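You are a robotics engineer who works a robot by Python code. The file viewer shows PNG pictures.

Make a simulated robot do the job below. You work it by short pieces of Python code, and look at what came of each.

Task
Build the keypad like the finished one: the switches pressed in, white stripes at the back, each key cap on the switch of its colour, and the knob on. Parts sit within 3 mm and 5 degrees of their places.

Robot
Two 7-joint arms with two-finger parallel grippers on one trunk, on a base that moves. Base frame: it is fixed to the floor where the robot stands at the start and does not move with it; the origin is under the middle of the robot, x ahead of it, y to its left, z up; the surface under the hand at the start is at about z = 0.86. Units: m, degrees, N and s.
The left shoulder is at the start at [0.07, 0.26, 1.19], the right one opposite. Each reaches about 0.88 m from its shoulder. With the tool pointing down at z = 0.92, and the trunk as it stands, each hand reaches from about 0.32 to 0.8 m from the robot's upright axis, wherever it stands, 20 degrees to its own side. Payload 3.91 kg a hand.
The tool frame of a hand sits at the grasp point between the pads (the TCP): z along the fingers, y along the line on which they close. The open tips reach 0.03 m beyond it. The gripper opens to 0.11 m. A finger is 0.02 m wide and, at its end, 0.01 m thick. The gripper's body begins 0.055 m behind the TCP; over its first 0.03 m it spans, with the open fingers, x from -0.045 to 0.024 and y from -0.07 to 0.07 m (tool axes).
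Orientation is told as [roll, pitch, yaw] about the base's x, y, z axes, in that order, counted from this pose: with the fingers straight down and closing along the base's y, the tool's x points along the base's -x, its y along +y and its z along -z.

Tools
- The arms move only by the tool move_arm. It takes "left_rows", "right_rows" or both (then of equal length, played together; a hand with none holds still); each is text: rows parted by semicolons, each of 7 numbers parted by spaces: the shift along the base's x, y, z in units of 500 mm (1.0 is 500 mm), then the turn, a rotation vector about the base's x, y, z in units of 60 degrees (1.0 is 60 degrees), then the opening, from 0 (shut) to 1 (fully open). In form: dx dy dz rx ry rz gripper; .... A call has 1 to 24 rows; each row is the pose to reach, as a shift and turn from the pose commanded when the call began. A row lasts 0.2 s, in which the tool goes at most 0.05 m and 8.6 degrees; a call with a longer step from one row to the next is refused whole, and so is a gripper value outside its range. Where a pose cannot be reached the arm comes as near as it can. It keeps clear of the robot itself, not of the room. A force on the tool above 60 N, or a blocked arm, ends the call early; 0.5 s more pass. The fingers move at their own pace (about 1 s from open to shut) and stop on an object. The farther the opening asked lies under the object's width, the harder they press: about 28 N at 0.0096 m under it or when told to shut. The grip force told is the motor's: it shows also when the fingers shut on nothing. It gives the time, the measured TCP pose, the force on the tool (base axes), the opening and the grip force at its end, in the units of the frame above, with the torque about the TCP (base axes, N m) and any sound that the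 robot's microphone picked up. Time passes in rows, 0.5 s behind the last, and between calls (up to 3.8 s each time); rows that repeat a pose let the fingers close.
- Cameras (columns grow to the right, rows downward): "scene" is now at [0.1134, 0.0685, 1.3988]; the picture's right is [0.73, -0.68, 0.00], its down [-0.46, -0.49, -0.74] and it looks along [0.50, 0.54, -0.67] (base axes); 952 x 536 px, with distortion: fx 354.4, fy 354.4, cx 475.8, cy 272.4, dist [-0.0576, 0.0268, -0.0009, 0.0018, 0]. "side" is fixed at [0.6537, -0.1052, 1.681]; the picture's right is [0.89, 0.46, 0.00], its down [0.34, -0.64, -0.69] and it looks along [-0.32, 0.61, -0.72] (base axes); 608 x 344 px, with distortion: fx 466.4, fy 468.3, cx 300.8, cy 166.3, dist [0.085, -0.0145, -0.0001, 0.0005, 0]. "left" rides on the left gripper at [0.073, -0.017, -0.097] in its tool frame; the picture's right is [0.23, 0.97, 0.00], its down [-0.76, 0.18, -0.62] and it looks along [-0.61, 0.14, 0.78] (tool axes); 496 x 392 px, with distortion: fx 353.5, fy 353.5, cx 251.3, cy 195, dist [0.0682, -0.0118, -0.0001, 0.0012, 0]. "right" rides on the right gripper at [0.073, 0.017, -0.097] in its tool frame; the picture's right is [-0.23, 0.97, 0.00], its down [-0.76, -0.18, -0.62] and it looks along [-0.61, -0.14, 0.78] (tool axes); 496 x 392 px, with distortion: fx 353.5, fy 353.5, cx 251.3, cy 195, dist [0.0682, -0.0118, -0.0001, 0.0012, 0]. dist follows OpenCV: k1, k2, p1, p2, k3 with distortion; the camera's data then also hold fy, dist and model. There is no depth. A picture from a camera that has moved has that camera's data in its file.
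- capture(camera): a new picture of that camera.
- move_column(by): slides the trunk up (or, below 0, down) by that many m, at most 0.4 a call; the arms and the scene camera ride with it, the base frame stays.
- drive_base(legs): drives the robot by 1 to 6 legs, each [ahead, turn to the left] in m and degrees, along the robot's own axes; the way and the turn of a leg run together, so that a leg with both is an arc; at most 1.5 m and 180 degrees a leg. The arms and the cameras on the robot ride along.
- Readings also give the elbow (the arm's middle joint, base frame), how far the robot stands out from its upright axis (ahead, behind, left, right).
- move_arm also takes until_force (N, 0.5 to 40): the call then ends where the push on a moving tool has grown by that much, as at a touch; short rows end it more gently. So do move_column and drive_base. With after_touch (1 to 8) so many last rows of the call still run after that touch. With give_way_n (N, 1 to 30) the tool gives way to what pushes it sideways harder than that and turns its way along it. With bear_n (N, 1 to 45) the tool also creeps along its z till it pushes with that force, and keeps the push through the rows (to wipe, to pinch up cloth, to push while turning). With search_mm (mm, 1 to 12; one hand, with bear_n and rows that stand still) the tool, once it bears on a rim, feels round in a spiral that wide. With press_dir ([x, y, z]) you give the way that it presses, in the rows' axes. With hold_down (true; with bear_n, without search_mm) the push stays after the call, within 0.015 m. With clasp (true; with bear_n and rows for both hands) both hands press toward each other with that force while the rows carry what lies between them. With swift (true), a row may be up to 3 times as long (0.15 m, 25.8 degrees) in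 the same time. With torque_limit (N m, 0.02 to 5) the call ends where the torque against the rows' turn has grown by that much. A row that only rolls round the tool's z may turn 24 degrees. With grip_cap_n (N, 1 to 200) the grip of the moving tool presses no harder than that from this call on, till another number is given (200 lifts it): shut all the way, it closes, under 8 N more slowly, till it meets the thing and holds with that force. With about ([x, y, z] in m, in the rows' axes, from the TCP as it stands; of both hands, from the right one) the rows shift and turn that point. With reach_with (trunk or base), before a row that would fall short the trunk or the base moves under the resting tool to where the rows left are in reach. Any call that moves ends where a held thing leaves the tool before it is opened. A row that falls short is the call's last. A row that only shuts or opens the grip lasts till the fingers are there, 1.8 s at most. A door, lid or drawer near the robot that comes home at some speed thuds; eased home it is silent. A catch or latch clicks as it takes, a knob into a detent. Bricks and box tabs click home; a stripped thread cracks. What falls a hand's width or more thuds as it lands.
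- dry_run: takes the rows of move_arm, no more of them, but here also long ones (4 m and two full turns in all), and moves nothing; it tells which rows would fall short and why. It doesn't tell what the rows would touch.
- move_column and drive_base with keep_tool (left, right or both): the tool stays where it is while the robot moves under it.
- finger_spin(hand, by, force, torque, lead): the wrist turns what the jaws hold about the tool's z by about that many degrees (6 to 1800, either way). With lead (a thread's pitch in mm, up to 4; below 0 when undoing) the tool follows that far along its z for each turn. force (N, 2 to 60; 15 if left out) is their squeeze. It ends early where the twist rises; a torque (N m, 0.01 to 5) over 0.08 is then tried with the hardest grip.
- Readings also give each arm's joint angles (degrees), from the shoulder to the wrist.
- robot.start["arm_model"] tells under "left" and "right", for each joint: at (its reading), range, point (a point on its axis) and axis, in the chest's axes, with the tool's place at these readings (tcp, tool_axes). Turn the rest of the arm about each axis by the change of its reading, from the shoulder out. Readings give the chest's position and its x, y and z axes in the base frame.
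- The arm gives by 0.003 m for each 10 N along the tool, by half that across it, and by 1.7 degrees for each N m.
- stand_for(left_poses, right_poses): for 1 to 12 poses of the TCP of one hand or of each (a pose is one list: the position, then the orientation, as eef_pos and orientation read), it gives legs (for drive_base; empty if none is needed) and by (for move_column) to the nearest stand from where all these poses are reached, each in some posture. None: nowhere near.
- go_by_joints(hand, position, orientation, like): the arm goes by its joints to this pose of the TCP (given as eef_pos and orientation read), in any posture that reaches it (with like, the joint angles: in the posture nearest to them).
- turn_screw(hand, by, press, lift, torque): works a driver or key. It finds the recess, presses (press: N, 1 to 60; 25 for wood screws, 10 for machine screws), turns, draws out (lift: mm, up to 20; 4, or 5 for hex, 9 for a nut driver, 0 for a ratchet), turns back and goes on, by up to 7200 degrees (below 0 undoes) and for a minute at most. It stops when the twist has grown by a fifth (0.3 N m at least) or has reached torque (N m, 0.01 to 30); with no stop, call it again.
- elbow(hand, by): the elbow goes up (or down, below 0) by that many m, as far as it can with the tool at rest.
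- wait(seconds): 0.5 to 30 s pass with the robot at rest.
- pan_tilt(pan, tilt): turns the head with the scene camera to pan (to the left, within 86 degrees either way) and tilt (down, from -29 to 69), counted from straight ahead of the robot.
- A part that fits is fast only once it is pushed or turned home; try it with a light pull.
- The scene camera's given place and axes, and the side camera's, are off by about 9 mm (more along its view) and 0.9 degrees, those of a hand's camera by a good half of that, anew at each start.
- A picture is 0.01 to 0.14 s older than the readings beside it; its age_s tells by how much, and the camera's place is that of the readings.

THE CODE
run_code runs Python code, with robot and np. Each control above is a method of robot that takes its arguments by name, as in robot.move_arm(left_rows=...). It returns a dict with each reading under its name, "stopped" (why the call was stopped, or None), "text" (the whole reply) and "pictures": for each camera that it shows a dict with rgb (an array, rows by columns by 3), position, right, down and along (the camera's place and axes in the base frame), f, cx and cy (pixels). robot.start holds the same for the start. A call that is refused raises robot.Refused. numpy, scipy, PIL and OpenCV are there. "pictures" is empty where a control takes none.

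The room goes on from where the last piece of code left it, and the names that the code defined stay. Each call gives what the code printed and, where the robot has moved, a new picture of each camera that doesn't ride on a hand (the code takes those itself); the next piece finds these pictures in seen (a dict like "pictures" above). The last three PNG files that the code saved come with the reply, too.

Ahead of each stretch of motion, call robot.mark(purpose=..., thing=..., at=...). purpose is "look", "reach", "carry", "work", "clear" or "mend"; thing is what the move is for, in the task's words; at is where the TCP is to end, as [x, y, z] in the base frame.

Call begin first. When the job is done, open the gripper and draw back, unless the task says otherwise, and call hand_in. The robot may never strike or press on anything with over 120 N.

Request:
begin()

```text
The code runs in /workdir/runs/start0.
clock: 0.0
left_eef_pos: [0.3541, 0.5258, 1.082]
left_orientation: [0.0, -0.1, 0.0]
left_ft_force: [0.0, -1.1, 0.3]
left_wrist_torque: [0.0, -0.03, 0.0]
left_grip_width: 0.11
left_grip_force: 0.2
left_joint angles: [-6.5, 118.8, 10.1, 118.7, -77.6, 26.1, 125.9]
left_elbow: [0.1206, 0.5892, 1.372]
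right_eef_pos: [0.3117, 0.0443, 1.1398]
right_orientation: [0.0, 0.0, 0.0]
right_ft_force: [0.0, 0.6, -0.4]
right_wrist_torque: [0.02, -0.02, 0.01]
right_grip_width: 0.1101
right_grip_force: 0.1
right_joint angles: [123.0, -6.0, -76.8, 113.6, -83.6, 33.4, -144.7]
right_elbow: [0.3771, -0.1903, 1.3987]
trunk travel left (down, up): [-0.7, 0.24]
robot x, y, heading: [0.0034, 0.0009, -0.0]
stands out: [0.463, 0.284, 0.672, 0.323]
chest position: [-0.0008, 0.0006, 1.1896]
chest axes: [[1.0, 0.0, -0.0001], [0.0, 1.0, -0.0003], [0.0001, 0.0003, 1.0]]
head pan, tilt: [47.1, 42.3]
at 0 s; pictures: scene, side
```

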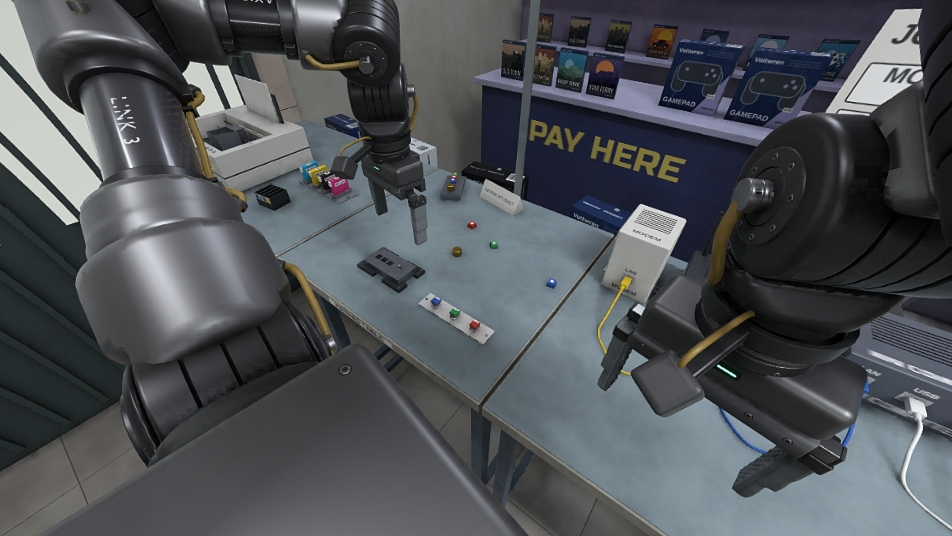

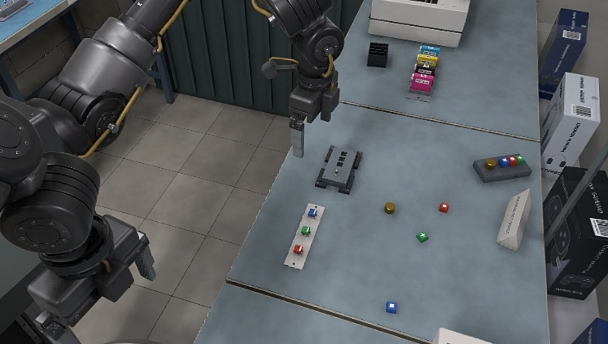

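```python
import numpy as np, cv2
from PIL import Image
print(robot.start.keys())
P=robot.start['pictures']
for k,v in P.items():
    print(k,{a:(b if a!='rgb' else b.shape) for a,b in v.items()})
def crop(p,box,s,name):
    im=Image.fromarray(p['rgb']).crop(box)
    im=im.resize((im.width*s,im.height*s),Image.BICUBIC); im.save(name)
crop(P['scene'],(340,150,580,360),5,'a.png')
crop(P['side'],(270,130,560,330),4,'b.png')
r=robot.capture(camera='left')
print(r.keys())
L0=r['pictures']['left']
print({a:(b if a!='rgb' else b.shape) for a,b in L0.items()})
crop(L0,(0,0,496,392),2,'c.png')
print(robot.start['arm_model'])
```

```text
dict_keys(['stopped', 'text', 'clock', 'left_eef_pos', 'left_orientation', 'left_ft_force', 'left_wrist_torque', 'left_grip_width', 'left_grip_force', 'left_joint angles', 'left_elbow', 'right_eef_pos', 'right_orientation', 'right_ft_force', 'right_wrist_torque', 'right_grip_width', 'right_grip_force', 'right_joint angles', 'right_elbow', 'trunk travel left (down, up)', 'robot x, y, heading', 'stands out', 'chest position', 'chest axes', 'head pan, tilt', 'pictures', 'arm_model'])
scene {'position': array([0.1134, 0.0685, 1.3988]), 'right': array([ 7.324e-01, -6.808e-01,  1.000e-04]), 'down': array([-0.4579, -0.4927, -0.74  ]), 'along': array([ 0.5039,  0.542 , -0.6726]), 'f': 354.4, 'cx': 475.8, 'cy': 272.4, 'fy': 354.4, 'dist': array([-0.0576,  0.0268, -0.0009,  0.0018,  0.    ]), 'model': 'radial', 'age_s': 0.043, 'rgb': (536, 952, 3)}
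right {'position': array([0.2406, 0.0635, 1.2361]), 'right': array([ 2.273e-01,  9.739e-01, -3.000e-04]), 'down': array([ 0.7623, -0.1777,  0.6223]), 'along': array([ 0.606 , -0.1417, -0.7827]), 'f': 353.5, 'cx': 251.3, 'cy': 195.0, 'fy': 353.5, 'dist': array([ 0.0682, -0.0118, -0.0001,  0.0012,  0.    ]), 'model': 'radial', 'age_s': 0.028, 'rgb': (392, 496, 3)}
left {'position': array([0.2819, 0.5073, 1.1787]), 'right': array([-2.300e-01,  9.732e-01, -9.000e-04]), 'down': array([0.7607, 0.1804, 0.6236]), 'along': array([ 0.6071,  0.1427, -0.7817]), 'f': 353.5, 'cx': 251.3, 'cy': 195.0, 'fy': 353.5, 'dist': array([ 0.0682, -0.0118, -0.0001,  0.0012,  0.    ]), 'model': 'radial', 'age_s': 0.049, 'rgb': (392, 496, 3)}
side {'position': array([ 0.6537, -0.1052,  1.681 ]), 'right': array([0.8866, 0.4625, 0.    ]), 'down': array([ 0.3351, -0.6424, -0.6893]), 'along': array([-0.3188,  0.6111, -0.7245]), 'f': 466.4, 'cx': 300.8, 'cy': 166.3, 'fy': 468.3, 'dist': array([ 0.085 , -0.0145, -0.0001,  0.0005,  0.    ]), 'model': 'radial', 'age_s': 0.021, 'rgb': (344, 608, 3)}
dict_keys(['stopped', 'text', 'taken', 'pictures'])
{'position': array([0.2819, 0.5073, 1.1787]), 'right': array([-2.300e-01,  9.732e-01, -9.000e-04]), 'down': array([0.7607, 0.1804, 0.6236]), 'along': array([ 0.6071,  0.1427, -0.7817]), 'f': 353.5, 'cx': 251.3, 'cy': 195.0, 'fy': 353.5, 'dist': array([ 0.0682, -0.0118, -0.0001,  0.0012,  0.    ]), 'model': 'radial', 'age_s': 0.049, 'rgb': (392, 496, 3)}
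{'left': {'at': [-6.45, 118.81, 10.13, 118.67, -77.61, 26.14, 125.85], 'range': [[-66.0, 170.0], [-23.0, 147.0], [-147.0, 147.0], [2.0, 144.0], [-84.0, 84.0], [-115.0, 115.0], [-172.0, 172.0]], 'point': [[0.0699, 0.1875, 0.0001], [0.0699, 0.2598, 0.0002], [0.076, 0.3593, 0.0545], [0.1212, 0.5887, 0.1828], [0.3341, 0.4965, 0.1518], [0.3541, 0.5242, 0.0822], [0.3542, 0.5242, 0.0272]], 'axis': [[0.0, -1.0, -0.0003], [0.9937, 0.0, -0.1122], [-0.0541, -0.8761, -0.4792], [0.0779, 0.4747, -0.8767], [-0.5251, -0.728, -0.4408], [-0.811, 0.585, 0.0], [-0.0002, -0.0003, 1.0]], 'slides': [False, False, False, False, False, False, False], 'tcp': [0.3542, 0.5242, -0.1078], 'tool_axes': [[-1.0, -0.0008, -0.0002], [-0.0008, 1.0, 0.0003], [0.0002, 0.0003, -1.0]]}, 'right': {'at': [123.02, -5.98, -76.84, 113.56, -83.65, 33.44, -144.67], 'range': [[-66.0, 170.0], [-23.0, 147.0], [-147.0, 147.0], [2.0, 144.0], [-84.0, 84.0], [-115.0, 115.0], [-172.0, 172.0]], 'point': [[0.0699, -0.1881, 0.0], [0.0699, -0.2605, 0.0], [0.1645, -0.2487, 0.0616], [0.3789, -0.1911, 0.2094], [0.2782, 0.0202, 0.2051], [0.313, 0.0449, 0.1404], [0.313, 0.045, 0.0854]], 'axis': [[0.0, -1.0, -0.0003], [0.545, 0.0002, -0.8384], [0.8339, 0.104, 0.5421], [-0.5108, -0.2267, 0.8292], [0.6807, 0.4824, 0.5512], [-0.5783, 0.8158, 0.0002], [0.0001, 0.0003, -1.0]], 'slides': [False, False, False, False, False, False, False], 'tcp': [0.313, 0.045, -0.0496], 'tool_axes': [[-1.0, 0.0, -0.0001], [0.0, 1.0, 0.0003], [0.0001, 0.0003, -1.0]]}}
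at 0 s; pictures: a.png, b.png, c.png
```

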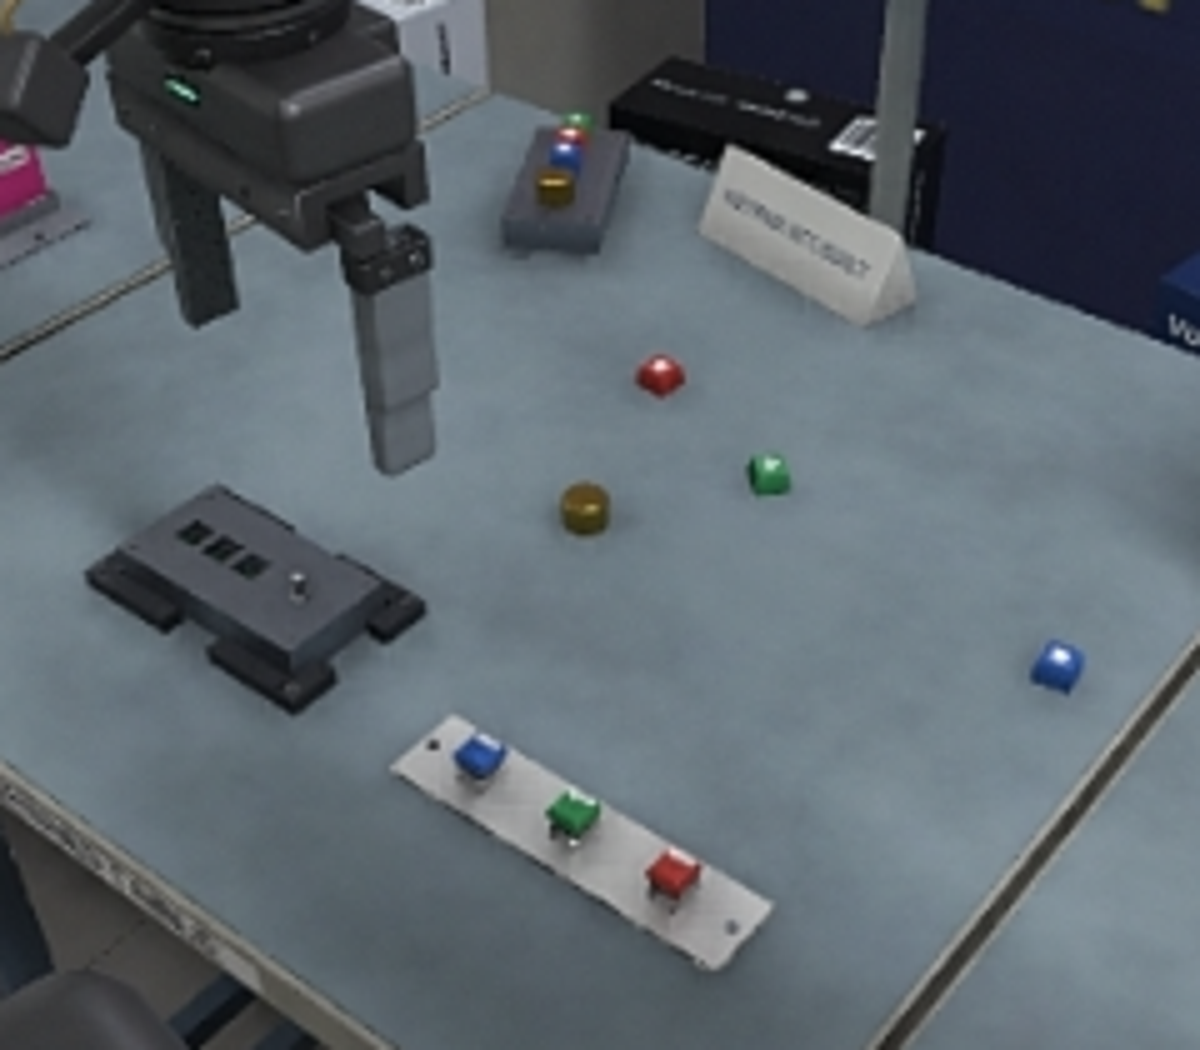

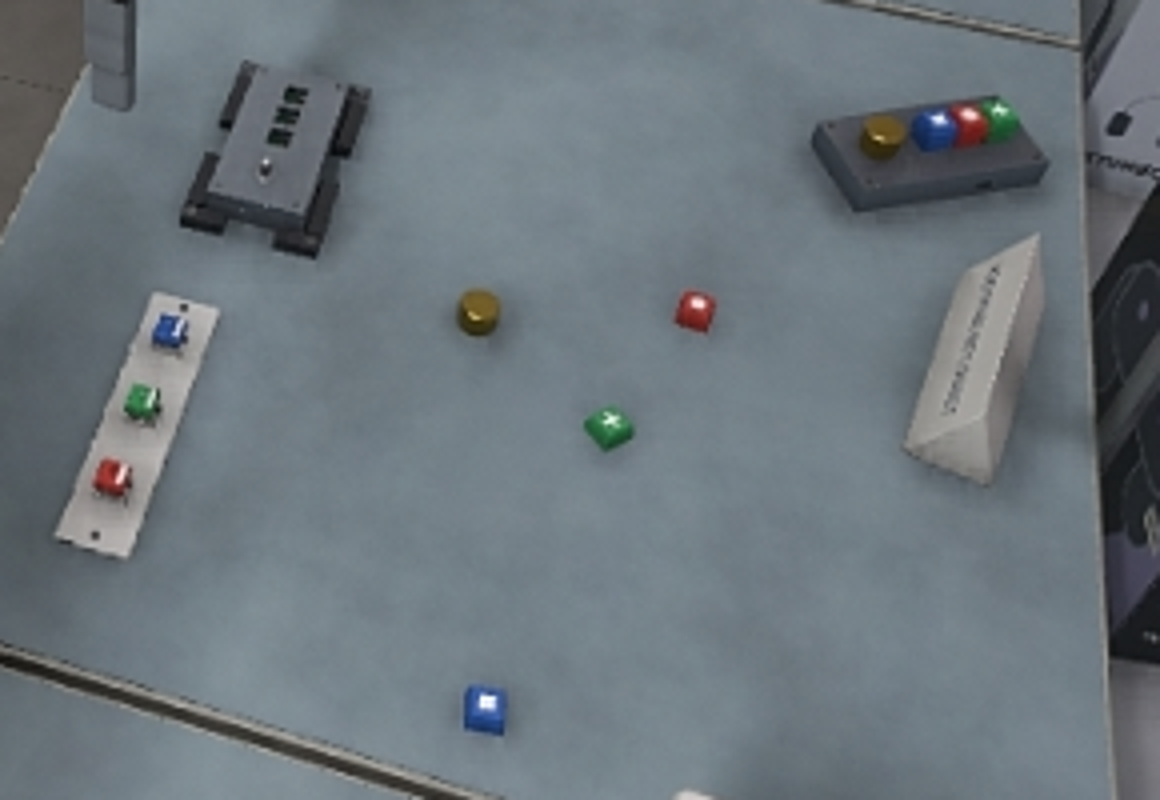

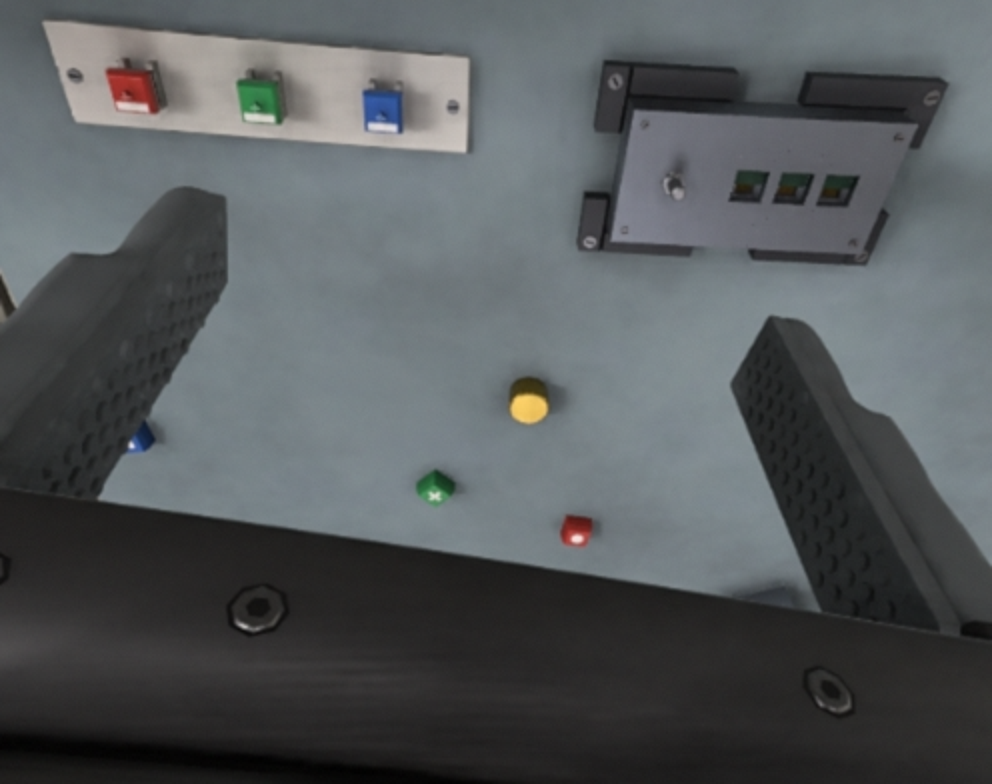

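```python
def K(p): return np.array([[p['f'],0,p['cx']],[0,p.get('fy',p['f']),p['cy']],[0,0,1.]])
def RC(p):
    R=np.array([p['right'],p['down'],p['along']]).T
    u,s,vt=np.linalg.svd(R); return u@vt
def ray(p,uv):
    n=cv2.undistortPoints(np.array([[uv]],float),K(p),np.array(p['dist'],float))[0,0]
    d=RC(p)@np.array([n[0],n[1],1]); return np.array(p['position']),d/np.linalg.norm(d)
def onz(p,uv,z):
    o,d=ray(p,uv); return o+d*(z-o[2])/d[2]
def proj(p,X):
    X=np.atleast_2d(np.array(X,float)); Xc=(X-np.array(p['position']))@RC(p)
    uv,_=cv2.projectPoints(Xc,np.zeros(3),np.zeros(3),K(p),np.array(p['dist'],float)); return uv[:,0]
def tri(obs):
    A=np.zeros((3,3));b=np.zeros(3)
    for p,uv in obs:
        o,d=ray(p,uv); M=np.eye(3)-np.outer(d,d); A+=M;b+=M@o
    X=np.linalg.solve(A,b)
    return X,[np.round(proj(p,X)[0]-uv,1) for p,uv in obs]
np.set_printoptions(precision=4,suppress=True)
S0=P['scene'];D0=P['side']
def avg(cam,n=6):
    ps=[robot.capture(camera=cam)['pictures'][cam] for i in range(n)]
    p=dict(ps[-1]); p['rgb']=np.mean([q['rgb'].astype(float) for q in ps],0).round().astype(np.uint8); return p
L0=avg('left');S0=avg('scene');D0=avg('side')
def crop(p,box,s,name,grid=0):
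    im=Image.fromarray(p['rgb']).crop(box)
    im=im.resize((im.width*s,im.height*s),Image.BICUBIC)
    if grid:
        from PIL import ImageDraw
        d=ImageDraw.Draw(im)
        for x in range((box[0]//grid+1)*grid,box[2],grid):
            X=(x-box[0]+.5)*s; d.line([X,0,X,8],fill='yellow'); d.text((X+2,8),str(x),fill='yellow')
        for y in range((box[1]//grid+1)*grid,box[3],grid):
            Y=(y-box[1]+.5)*s; d.line([0,Y,8,Y],fill='yellow'); d.text((10,Y-4),str(y),fill='yellow')
    im.save(name)
crop(L0,(15,0,245,85),6,'a.png',10)
crop(L0,(280,20,480,140),7,'b.png',10)
crop(D0,(460,140,550,195),14,'c.png',10)
```

```text
at 0 s; pictures: a.png, b.png, c.png
```

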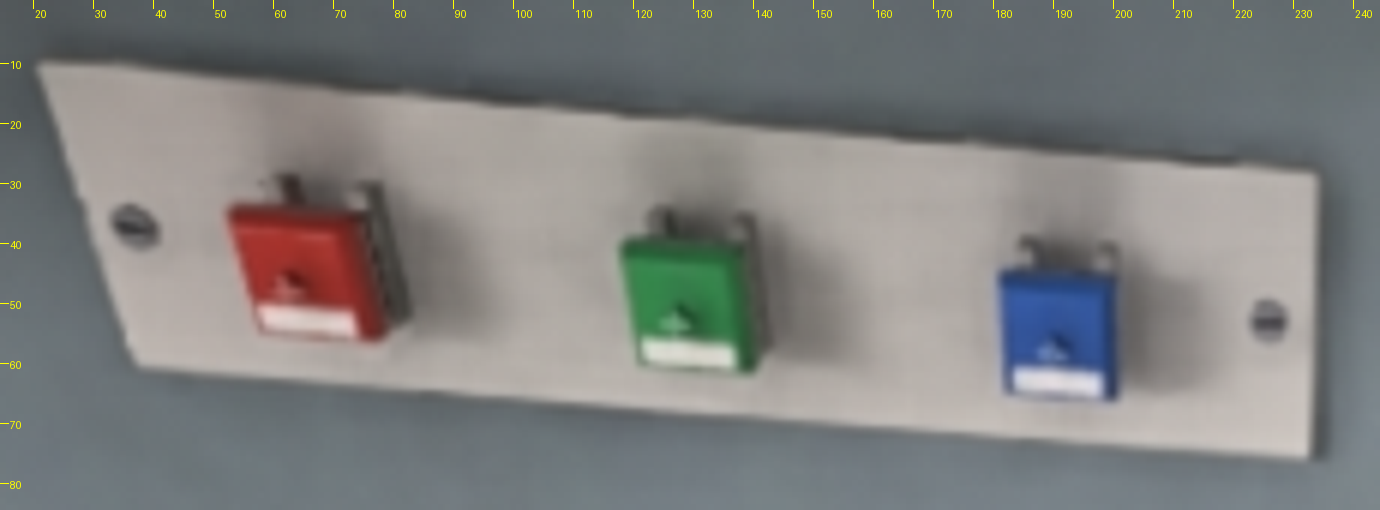

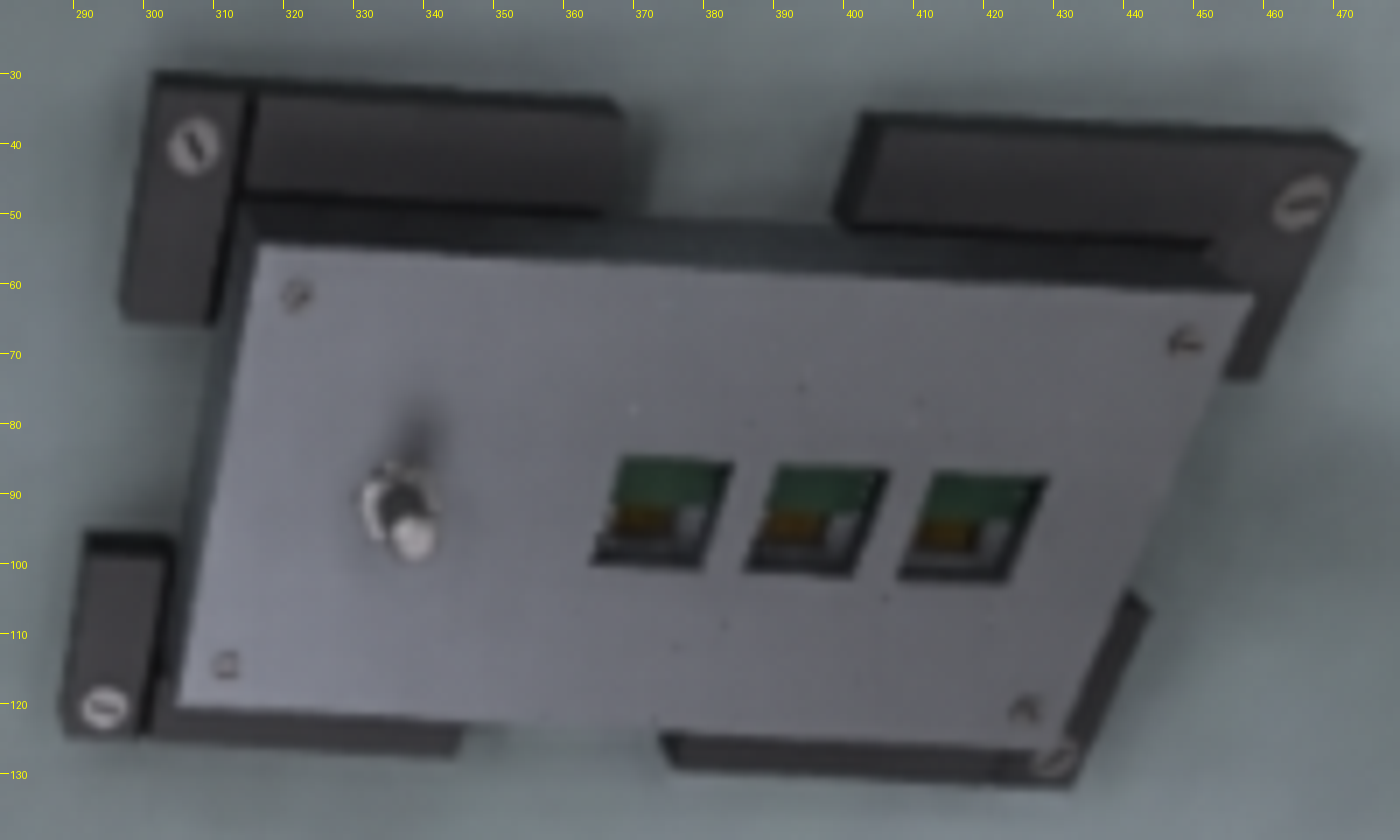

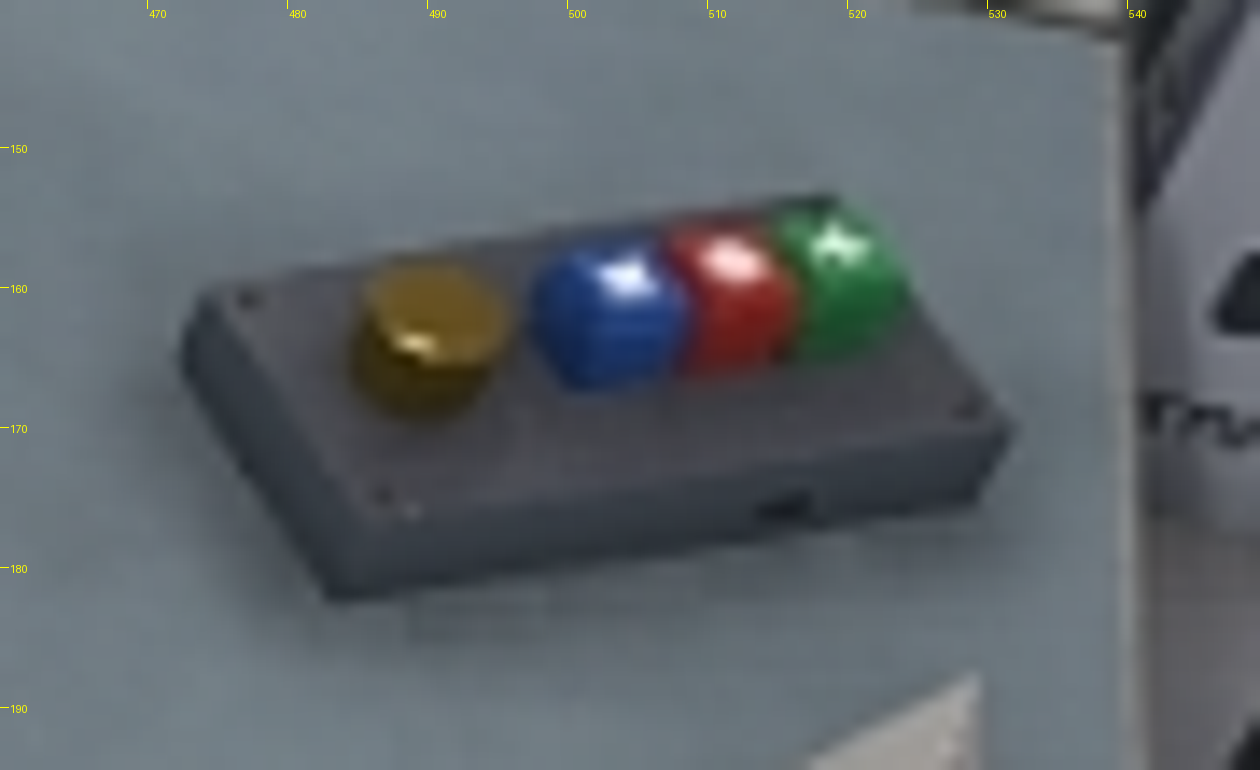

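```python
crop(D0,(275,135,385,275),8,'a.png',10)
crop(S0,(350,235,505,355),9,'b.png',10)
crop(L0,(190,180,320,285),9,'c.png',10)
```

```text
at 0 s; pictures: a.png, b.png, c.png
```

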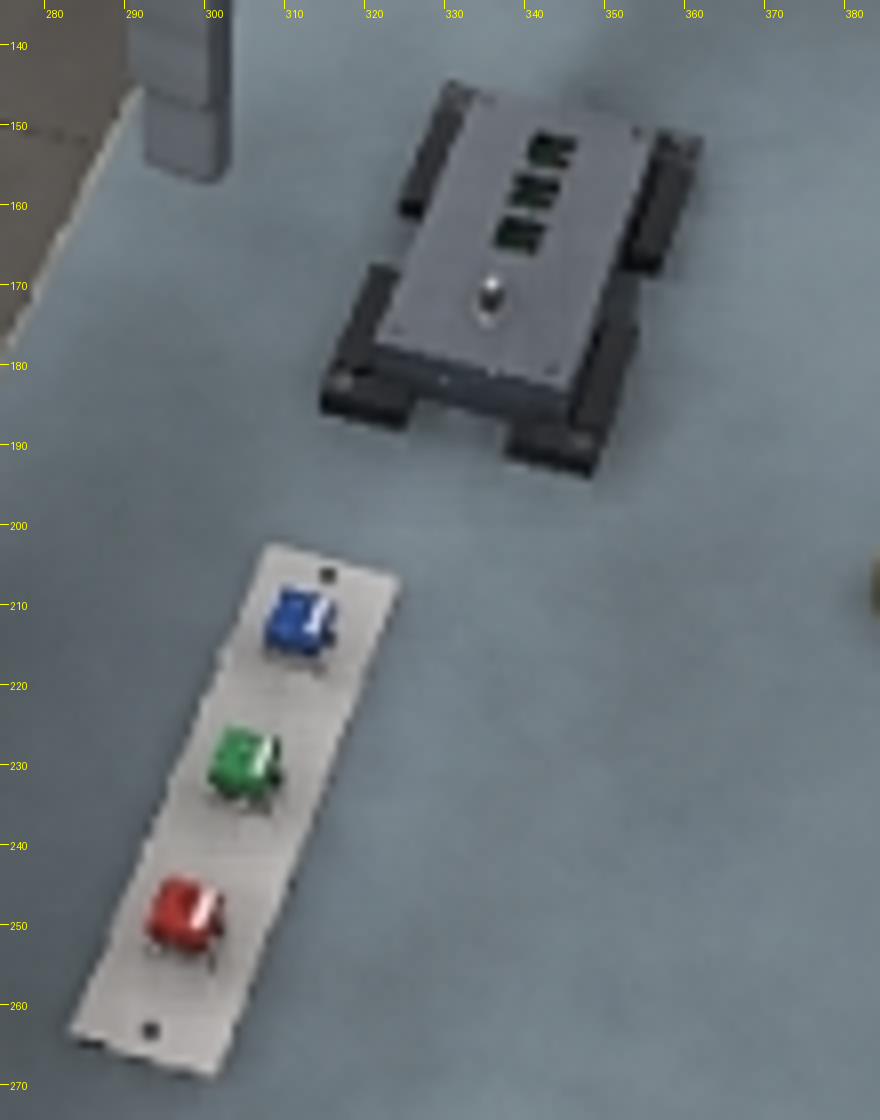

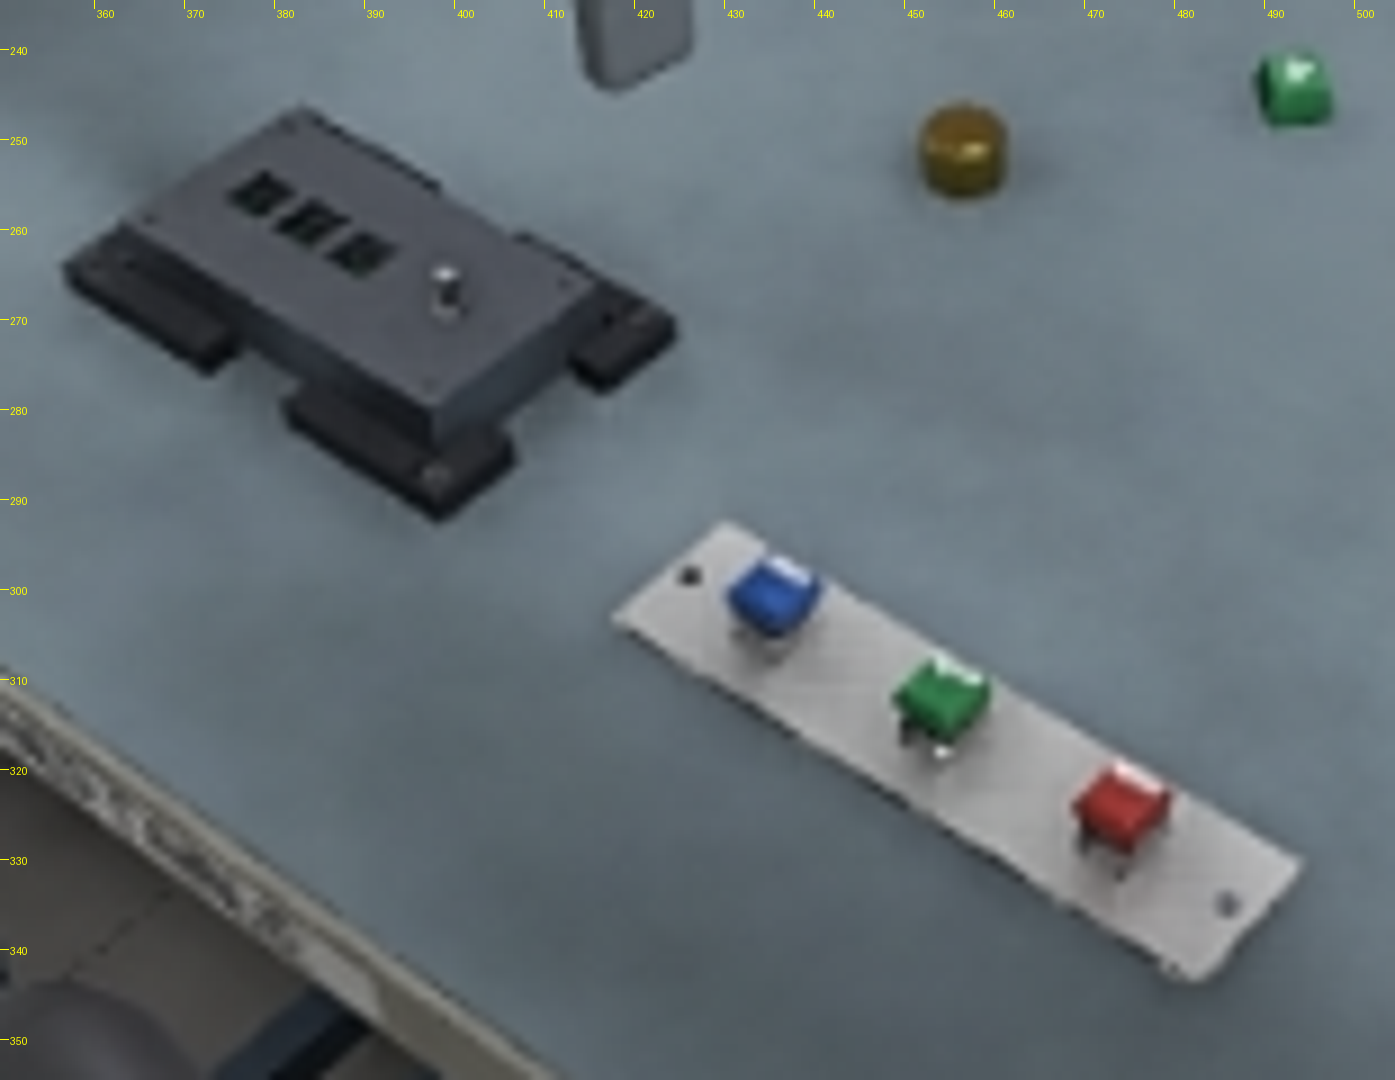

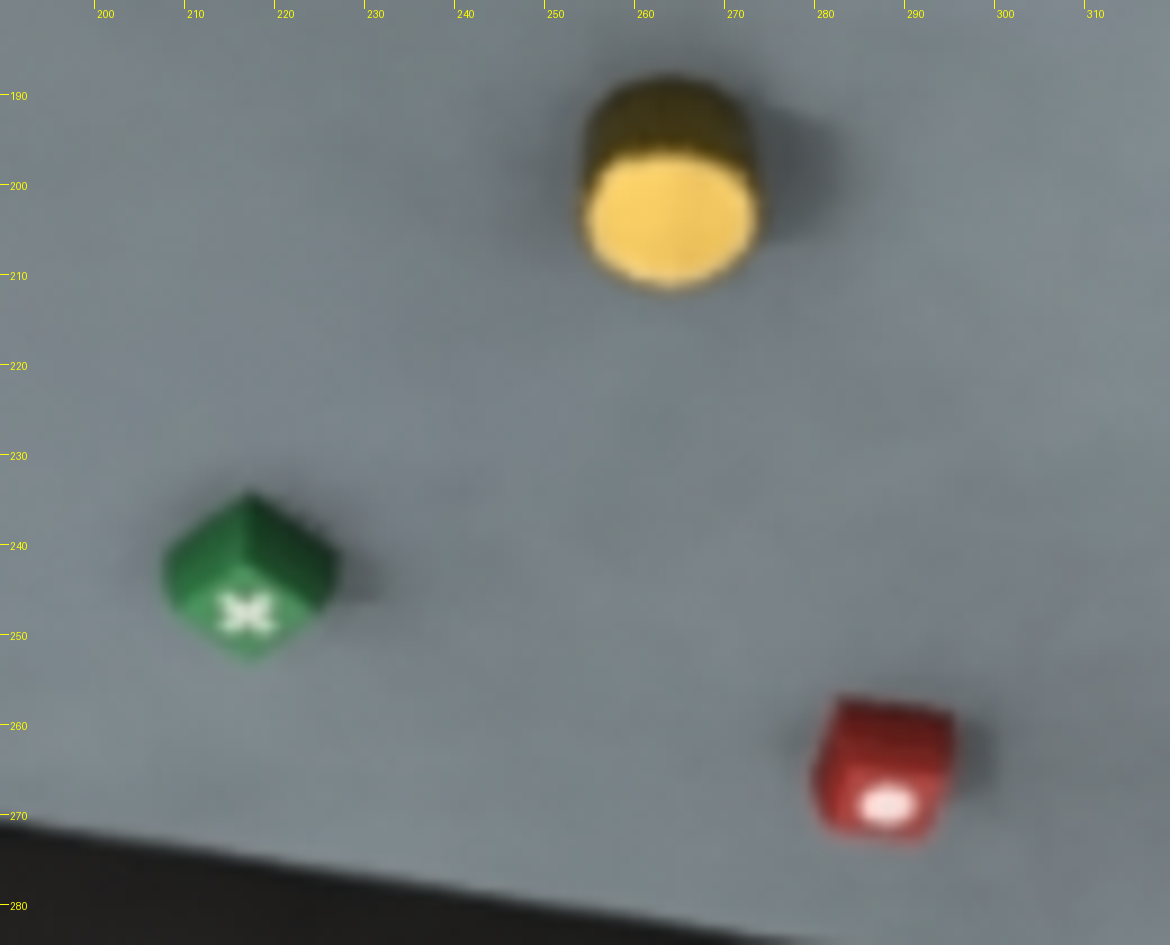

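```python
def cp(box,s,X,Y): return (box[0]+X/s-.5, box[1]+Y/s-.5)
La=lambda X,Y:cp((15,0),6,X,Y); Lb=lambda X,Y:cp((280,20),7,X,Y); Lc=lambda X,Y:cp((190,180),9,X,Y)
Da=lambda X,Y:cp((275,135),8,X,Y); Sb=lambda X,Y:cp((350,235),9,X,Y)
pts={
'screwR':[(L0,La(135,227)),(D0,Da(151,1030)),(S0,Sb(1227,904))],
'screwB':[(L0,La(1269,321)),(D0,Da(328,575)),(S0,Sb(690,576))],
'shaft':[(L0,Lb(413,540)),(D0,Da(492,282)),(S0,Sb(445,274))],
'kp_nr':[(L0,Lb(259,244)),(D0,Da(376,342)),(S0,Sb(432,406))],
'kp_nl':[(L0,Lb(1254,295)),(D0,Da(478,90)),(S0,Sb(124,223))],
'kp_fr':[(L0,Lb(177,706)),(D0,Da(567,390)),(S0,Sb(600,283))],
'knob':[(L0,Lc(671,219)),(S0,Sb(964,130))],
'green':[(L0,Lc(246,612)),(S0,Sb(1298,69))],
'stripeB':[(L0,La(1058,381)),(D0,Da(316,615)),(S0,Sb(790,571))],
'stripeG':[(L0,La(689,354)),(D0,Da(261,757)),(S0,Sb(958,669))],
'stripeR':[(L0,La(308,321)),(D0,Da(203,908)),(S0,Sb(1140,777))],
}
for k,o in pts.items():
    print(k,*tri(o)); print('    LS',tri([o[0],o[-1]])[0])
for nm,uv,z in [('h1',Lb(662,514),.878),('h2',Lb(817,521),.878),('h3',Lb(973,528),.878),('nr',Lb(259,244),.878),('nl',Lb(1254,295),.878),('fr',Lb(177,706),.878),('red',Lc(888,805),.87),('green',Lc(246,612),.87),('knob',Lc(671,219),.875),('blue',(67,222),.87)]:
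    print(nm,onz(L0,uv,z))
print(onz(D0,(391.5,305.5),.87),onz(D0,(444,205.5),.87),onz(D0,(422.5,234.8),.87))
```

```text
screwR [0.406  0.3512 0.8611] [array([-3.6, -2. ]), array([ 3.3, -3.7]), array([1.6, 4. ])]
    LS [0.4056 0.3565 0.8674]
screwB [0.3803 0.5042 0.8611] [array([-4. , -1.8]), array([ 2.8, -3.6]), array([0.8, 3.4])]
    LS [0.3803 0.5076 0.8676]
shaft [0.3835 0.6022 0.8909] [array([-4.9, -2.8]), array([ 2.3, -3.6]), array([0.6, 2.5])]
    LS [0.3841 0.6055 0.8952]
kp_nr [0.3595 0.5755 0.8792] [array([-5.1, -1.4]), array([ 2.4, -3.7]), array([0.5, 3.2])]
    LS [0.3594 0.5779 0.886 ]
kp_nl [0.3404 0.6865 0.8796] [array([-8.3, -2. ]), array([ 2. , -4.1]), array([0.4, 2.4])]
    LS [0.341  0.6908 0.8834]
kp_fr [0.4161 0.5853 0.8784] [array([-4.3, -2.5]), array([ 2.5, -3.9]), array([0.8, 2.8])]
    LS [0.416  0.5884 0.884 ]
knob [0.5257 0.5791 0.8776] [array([-0.1,  0.7]), array([-0.2,  0.3])]
    LS [0.5257 0.5791 0.8776]
green [0.6109 0.5405 0.8746] [array([-0.1,  0.8]), array([-0.2,  0.4])]
    LS [0.6109 0.5405 0.8746]
stripeB [0.3896 0.4773 0.8776] [array([-4.2, -2.2]), array([ 2.9, -3.3]), array([0.7, 3.2])]
    LS [0.39   0.481  0.8827]
stripeG [0.3979 0.4283 0.8779] [array([-4.1, -2.2]), array([ 3.1, -3.5]), array([1. , 3.6])]
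    LS [0.398  0.4326 0.8836]
stripeR [0.4063 0.3792 0.8779] [array([-4.1, -2. ]), array([ 3.2, -3.5]), array([1.2, 3.8])]
    LS [0.4063 0.384  0.8832]
h1 [0.3796 0.6403 0.878 ]
h2 [0.3763 0.6593 0.878 ]
h3 [0.373  0.6784 0.878 ]
nr [0.3599 0.5802 0.878 ]
nl [0.3407 0.6948 0.878 ]
fr [0.4178 0.5901 0.878 ]
red [0.6331 0.6405 0.87  ]
green [0.6143 0.5408 0.87  ]
knob [0.5268 0.5796 0.875 ]
blue [0.6108 0.363  0.87  ]
[0.6103 0.3418 0.87  ] [0.6318 0.6195 0.87  ] [0.6138 0.5219 0.87  ]
at 0 s; pictures: none, as the robot has not moved
```

```python
from scipy.spatial.transform import Rotation as Rot
R0=np.diag([-1.,1,-1])
def Rt(yaw,roll=0,pitch=0): return Rot.from_euler('xyz',[roll,pitch,yaw],degrees=True).as_matrix()@R0
cmd={'p':np.array([0.3541,0.5250,1.082]),'yaw':0.0,'g':0.11}
def rows_for(way,v=0.04,w=7.5,ease=True,nmin=1,hold=0):
    # way: list of (pos,yaw,opening); smooth path through them
    pts=[np.r_[cmd['p'],cmd['yaw'],cmd['g']]]+[np.r_[p,y,g] for p,y,g in way]
    pts=np.array(pts)
    seg=np.array([max(np.linalg.norm(b[:3]-a[:3])/v,abs(b[3]-a[3])/w,1e-3) for a,b in zip(pts,pts[1:])])
    s=np.r_[0,np.cumsum(seg)]
    from scipy.interpolate import PchipInterpolator
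    f=PchipInterpolator(s,pts) if len(pts)>2 else (lambda t:pts[0]+(pts[1]-pts[0])*(np.asarray(t)[:,None]/s[-1]))
    n=max(nmin,int(np.ceil(s[-1])))
    while True:
        u=np.arange(n+1)/n
        if ease and n>3:
            sp=np.minimum(1,np.minimum(np.arange(n)+.7,n-np.arange(n)-.3)/2.0); u=np.r_[0,np.cumsum(sp)]/sp.sum()
        q=f(u*s[-1]); d=np.diff(q,axis=0)
        if np.linalg.norm(d[:,:3],axis=1).max()<=min(0.049,v*1.2) and abs(d[:,3]).max()<=8.5: break
        n+=1
    q=list(q[1:])+[q[-1]]*hold
    return ';'.join('%.5f %.5f %.5f 0 0 %.5f %.4f'%(*((r[:3]-cmd['p'])/0.5),(r[3]-cmd['yaw'])/60,np.clip(r[4]/0.11,0,1)) for r in q)
log=[]
def show(r):
    print('t',r['clock'],'stop',r['stopped'],'pos',r['left_eef_pos'],'ori',r['left_orientation'],'F',r['left_ft_force'],'T',r['left_wrist_torque'],'w',r['left_grip_width'],'gf',r['left_grip_force'],'j',r['left_joint angles'])
def go(way,v=0.04,w=7.5,nmin=1,hold=0,ease=True,**kw):
    rows=rows_for(way,v,w,ease,nmin,hold)
    r=robot.move_arm(left_rows=rows,**kw)
    p,y,g=way[-1]; cmd.update(p=np.array(p,float),yaw=y,g=g)
    log.append((dict(cmd),r)); show(r)
    return r
for p,y in [((0.385,0.48,0.905),-80),((0.402,0.383,0.905),-80),((0.373,0.678,0.905),-80),((0.633,0.64,0.893),-80),((0.611,0.36,0.893),-70),((0.614,0.54,0.893),-35)]:
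    d=(np.array(p)-cmd['p'])/.5
    print(robot.dry_run(left_rows='%f %f %f 0 0 %f 0.4'%(*d,y/60))['text'])
print(rows_for([((0.385,0.48,0.975),-80.3,0.04)]))
```

```text
every row is in reach
every row is in reach
every row is in reach
left hand would fall short: row 1 (row 1: joint 1 at its end (1 is at the shoulder); short by 0.064 m and 14.0 degrees; another posture of the arm reaches the last pose; with reach_with the robot looks for a place from which the rows are in reach)
left hand would fall short: row 1 (row 1: joint 1, 2 at its end (1 is at the shoulder); short by 0.043 m and 8.0 degrees; another posture of the arm reaches the last pose; with reach_with the robot looks for a place from which the rows are in reach)
left hand would fall short: row 1 (row 1: joint 1, 2 at its end (1 is at the shoulder); short by 0.022 m and 2.0 degrees; another posture of the arm reaches the last pose; with reach_with the robot looks for a place from which the rows are in reach)
0.00208 -0.00303 -0.00720 0 0 -0.04504 0.9786;0.00713 -0.01038 -0.02469 0 0 -0.15442 0.9266;0.01307 -0.01904 -0.04527 0 0 -0.28311 0.8654;0.01902 -0.02769 -0.06585 0 0 -0.41179 0.8042;0.02496 -0.03635 -0.08642 0 0 -0.54048 0.7430;0.03090 -0.04500 -0.10700 0 0 -0.66917 0.6818;0.03684 -0.05365 -0.12758 0 0 -0.79785 0.6206;0.04278 -0.06231 -0.14815 0 0 -0.92654 0.5594;0.04873 -0.07096 -0.16873 0 0 -1.05522 0.4983;0.05467 -0.07962 -0.18931 0 0 -1.18391 0.4371;0.05972 -0.08697 -0.20680 0 0 -1.29329 0.3851;0.06180 -0.09000 -0.21400 0 0 -1.33833 0.3636
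at 0 s; pictures: scene, side
```

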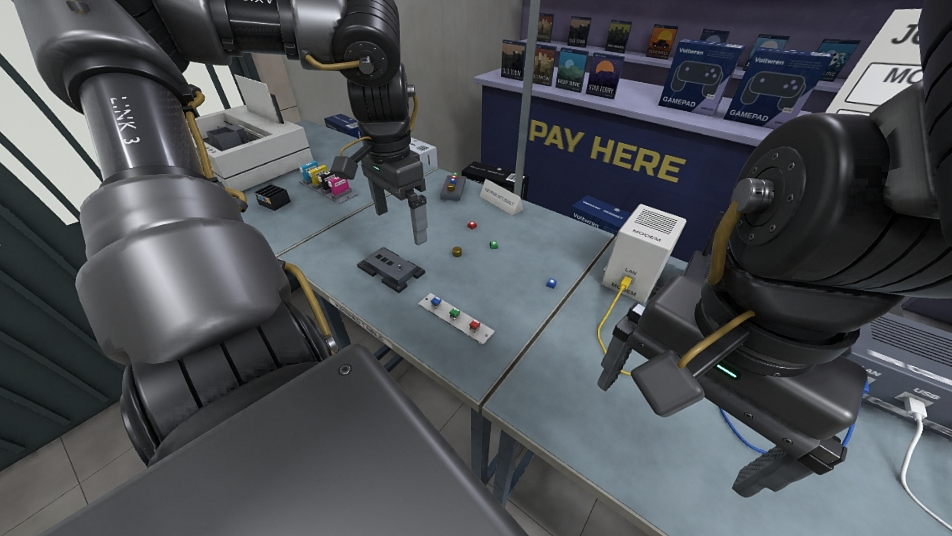

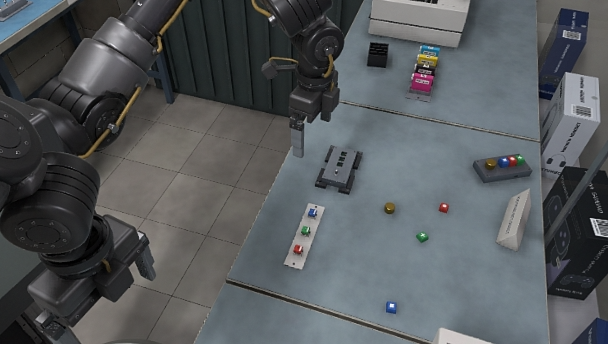

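```python
poses=[[0.385,0.48,0.905,0,0,-80],[0.402,0.383,0.905,0,0,-80],[0.373,0.678,0.905,0,0,-80],[0.633,0.64,0.893,0,0,-80],[0.611,0.36,0.893,0,0,-70],[0.614,0.54,0.893,0,0,-35],[0.527,0.58,0.893,0,0,-80],[0.633,0.64,0.95,0,0,-80]]
print(robot.stand_for(left_poses=poses)['text'])
AM=robot.start['arm_model']['left']
def fk(q):
    R=np.eye(3);t=np.zeros(3);el=None
    for i in range(7):
        a=np.array(AM['axis'][i]);a=a/np.linalg.norm(a);p=np.array(AM['point'][i])
        Ri=Rot.from_rotvec(a*np.radians(q[i]-AM['at'][i])).as_matrix()
        t=t+R@(p-Ri@p);R=R@Ri
        if i==3: el=R@p+t
    return R@np.array(AM['tcp'])+t,R@np.array(AM['tool_axes']).T,el
from scipy.optimize import least_squares
rng=np.array(AM['range'])
def ik(p,yaw,q0,chest=np.array([0,0,1.19]),wq=1e-4):
    def f(q):
        t,R,_=fk(q); return np.r_[t+chest-p,0.2*Rot.from_matrix(R@Rt(yaw).T).as_rotvec(),wq*np.radians(q-q0)]
    s=least_squares(f,np.clip(q0,rng[:,0]+.1,rng[:,1]-.1),bounds=(rng[:,0],rng[:,1])); return s.x,np.linalg.norm(s.fun[:6])
rs=np.random.RandomState(0)
for ps in poses[:7]:
    print(ps)
    for k in range(7):
        q0=np.array(AM['at']) if k==0 else rs.uniform(rng[:,0],rng[:,1])
        q,e=ik(np.array(ps[:3]),ps[5],q0)
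        if e<2e-3 or k==0: print('   ',k,q.round(0),round(e,4),fk(q)[2].round(2))
print('edge',onz(D0,(227,281),.86),onz(D0,(291,148),.86))
```

```text
legs: [[0.0, -90.0], [-0.15, 0.0], [0.0, 75.0]]
by: 0.0
[0.385, 0.48, 0.905, 0, 0, -80]
    0 [-43. 121.  14. 120. -51.   4.  57.] 0.0 [0.23 0.58 0.13]
    1 [-41. 125.   8. 121. -44.   5.  58.] 0.0 [0.24 0.57 0.15]
    2 [  96.   75. -102.  118.  -84.   -1.   53.] 0.0 [0.2  0.62 0.01]
    3 [ 92.  -5.  96. 118.  84.  -1.  77.] 0.0 [0.45 0.26 0.01]
    6 [ 94.  -5.  99. 119.  81.  -1.  77.] 0.0 [0.45 0.26 0.02]
[0.402, 0.383, 0.905, 0, 0, -80]
    0 [-53. 134.  25. 127. -47.   0.  76.] 0.0 [0.3  0.52 0.14]
    4 [-56. 130.  31. 127. -53.   0.  76.] 0.0 [0.3  0.54 0.12]
    6 [ 94.  62. -99. 126. -84.  -2.  74.] 0.0 [0.28 0.58 0.01]
[0.373, 0.678, 0.905, 0, 0, -80]
    0 [-34. 117. -11.  89. -42.  23.  25.] 0.0 [0.19 0.6  0.12]
    4 [92. 25. 97. 81. 83.  3. 84.] 0.0 [0.4  0.45 0.01]
    5 [100.  26. 106.  84.  71.  11.  80.] 0.0 [0.39 0.45 0.05]
[0.633, 0.64, 0.893, 0, 0, -80]
    0 [-66. 144.  -5.  61.  -9.  40.  58.] 0.0511 [0.36 0.48 0.1 ]
    1 [  69.   32.   11.   20.    6.  -92. -119.] 0.0 [ 0.38  0.46 -0.09]
[0.611, 0.36, 0.893, 0, 0, -70]
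    0 [-66. 147.  33.  88. -42.  19.  75.] 0.0295 [0.38 0.45 0.11]
    3 [110.  -4. 147.  80.  37.  29. 121.] 0.0 [0.43 0.25 0.11]
    4 [ 104.   31. -129.   75.  -62.   19.   64.] 0.0 [0.4  0.44 0.06]
    5 [  93.   35. -104.   69.  -79.    7.   54.] 0.0 [0.4  0.45 0.01]
    6 [ 110.   26. -147.   78.  -45.   26.   73.] 0.0 [0.4  0.41 0.09]
[0.614, 0.54, 0.893, 0, 0, -35]
    0 [-66. 147.   6.  69. -22.  38. 102.] 0.0172 [0.37 0.46 0.1 ]
    2 [ 96.  16. 122.  43.  70.  28. 172.] 0.0 [0.43 0.39 0.02]
    4 [  89.   36. -101.   28.  -84.   10.   47.] 0.0 [ 0.39  0.46 -0.01]
    5 [105.  19. 147.  58.  38.  42. 145.] 0.0 [0.42 0.4  0.07]
    6 [  98.   38. -133.   46.  -66.   30.   67.] 0.0 [0.38 0.47 0.03]
[0.527, 0.58, 0.893, 0, 0, -80]
    0 [-60. 137.   7.  78. -31.  32.  47.] 0.0 [0.33 0.51 0.11]
    1 [107.  17. 130.  75.  49.  26.  94.] 0.0 [0.42 0.39 0.08]
    3 [-60. 147. -13.  80.  -4.  35.  62.] 0.0 [0.36 0.47 0.13]
    4 [109.  18. 134.  76.  44.  28.  91.] 0.0 [0.41 0.4  0.09]
edge [0.3071 0.2464 0.86  ] [0.2412 0.6321 0.86  ]
at 0 s; pictures: scene, side
```

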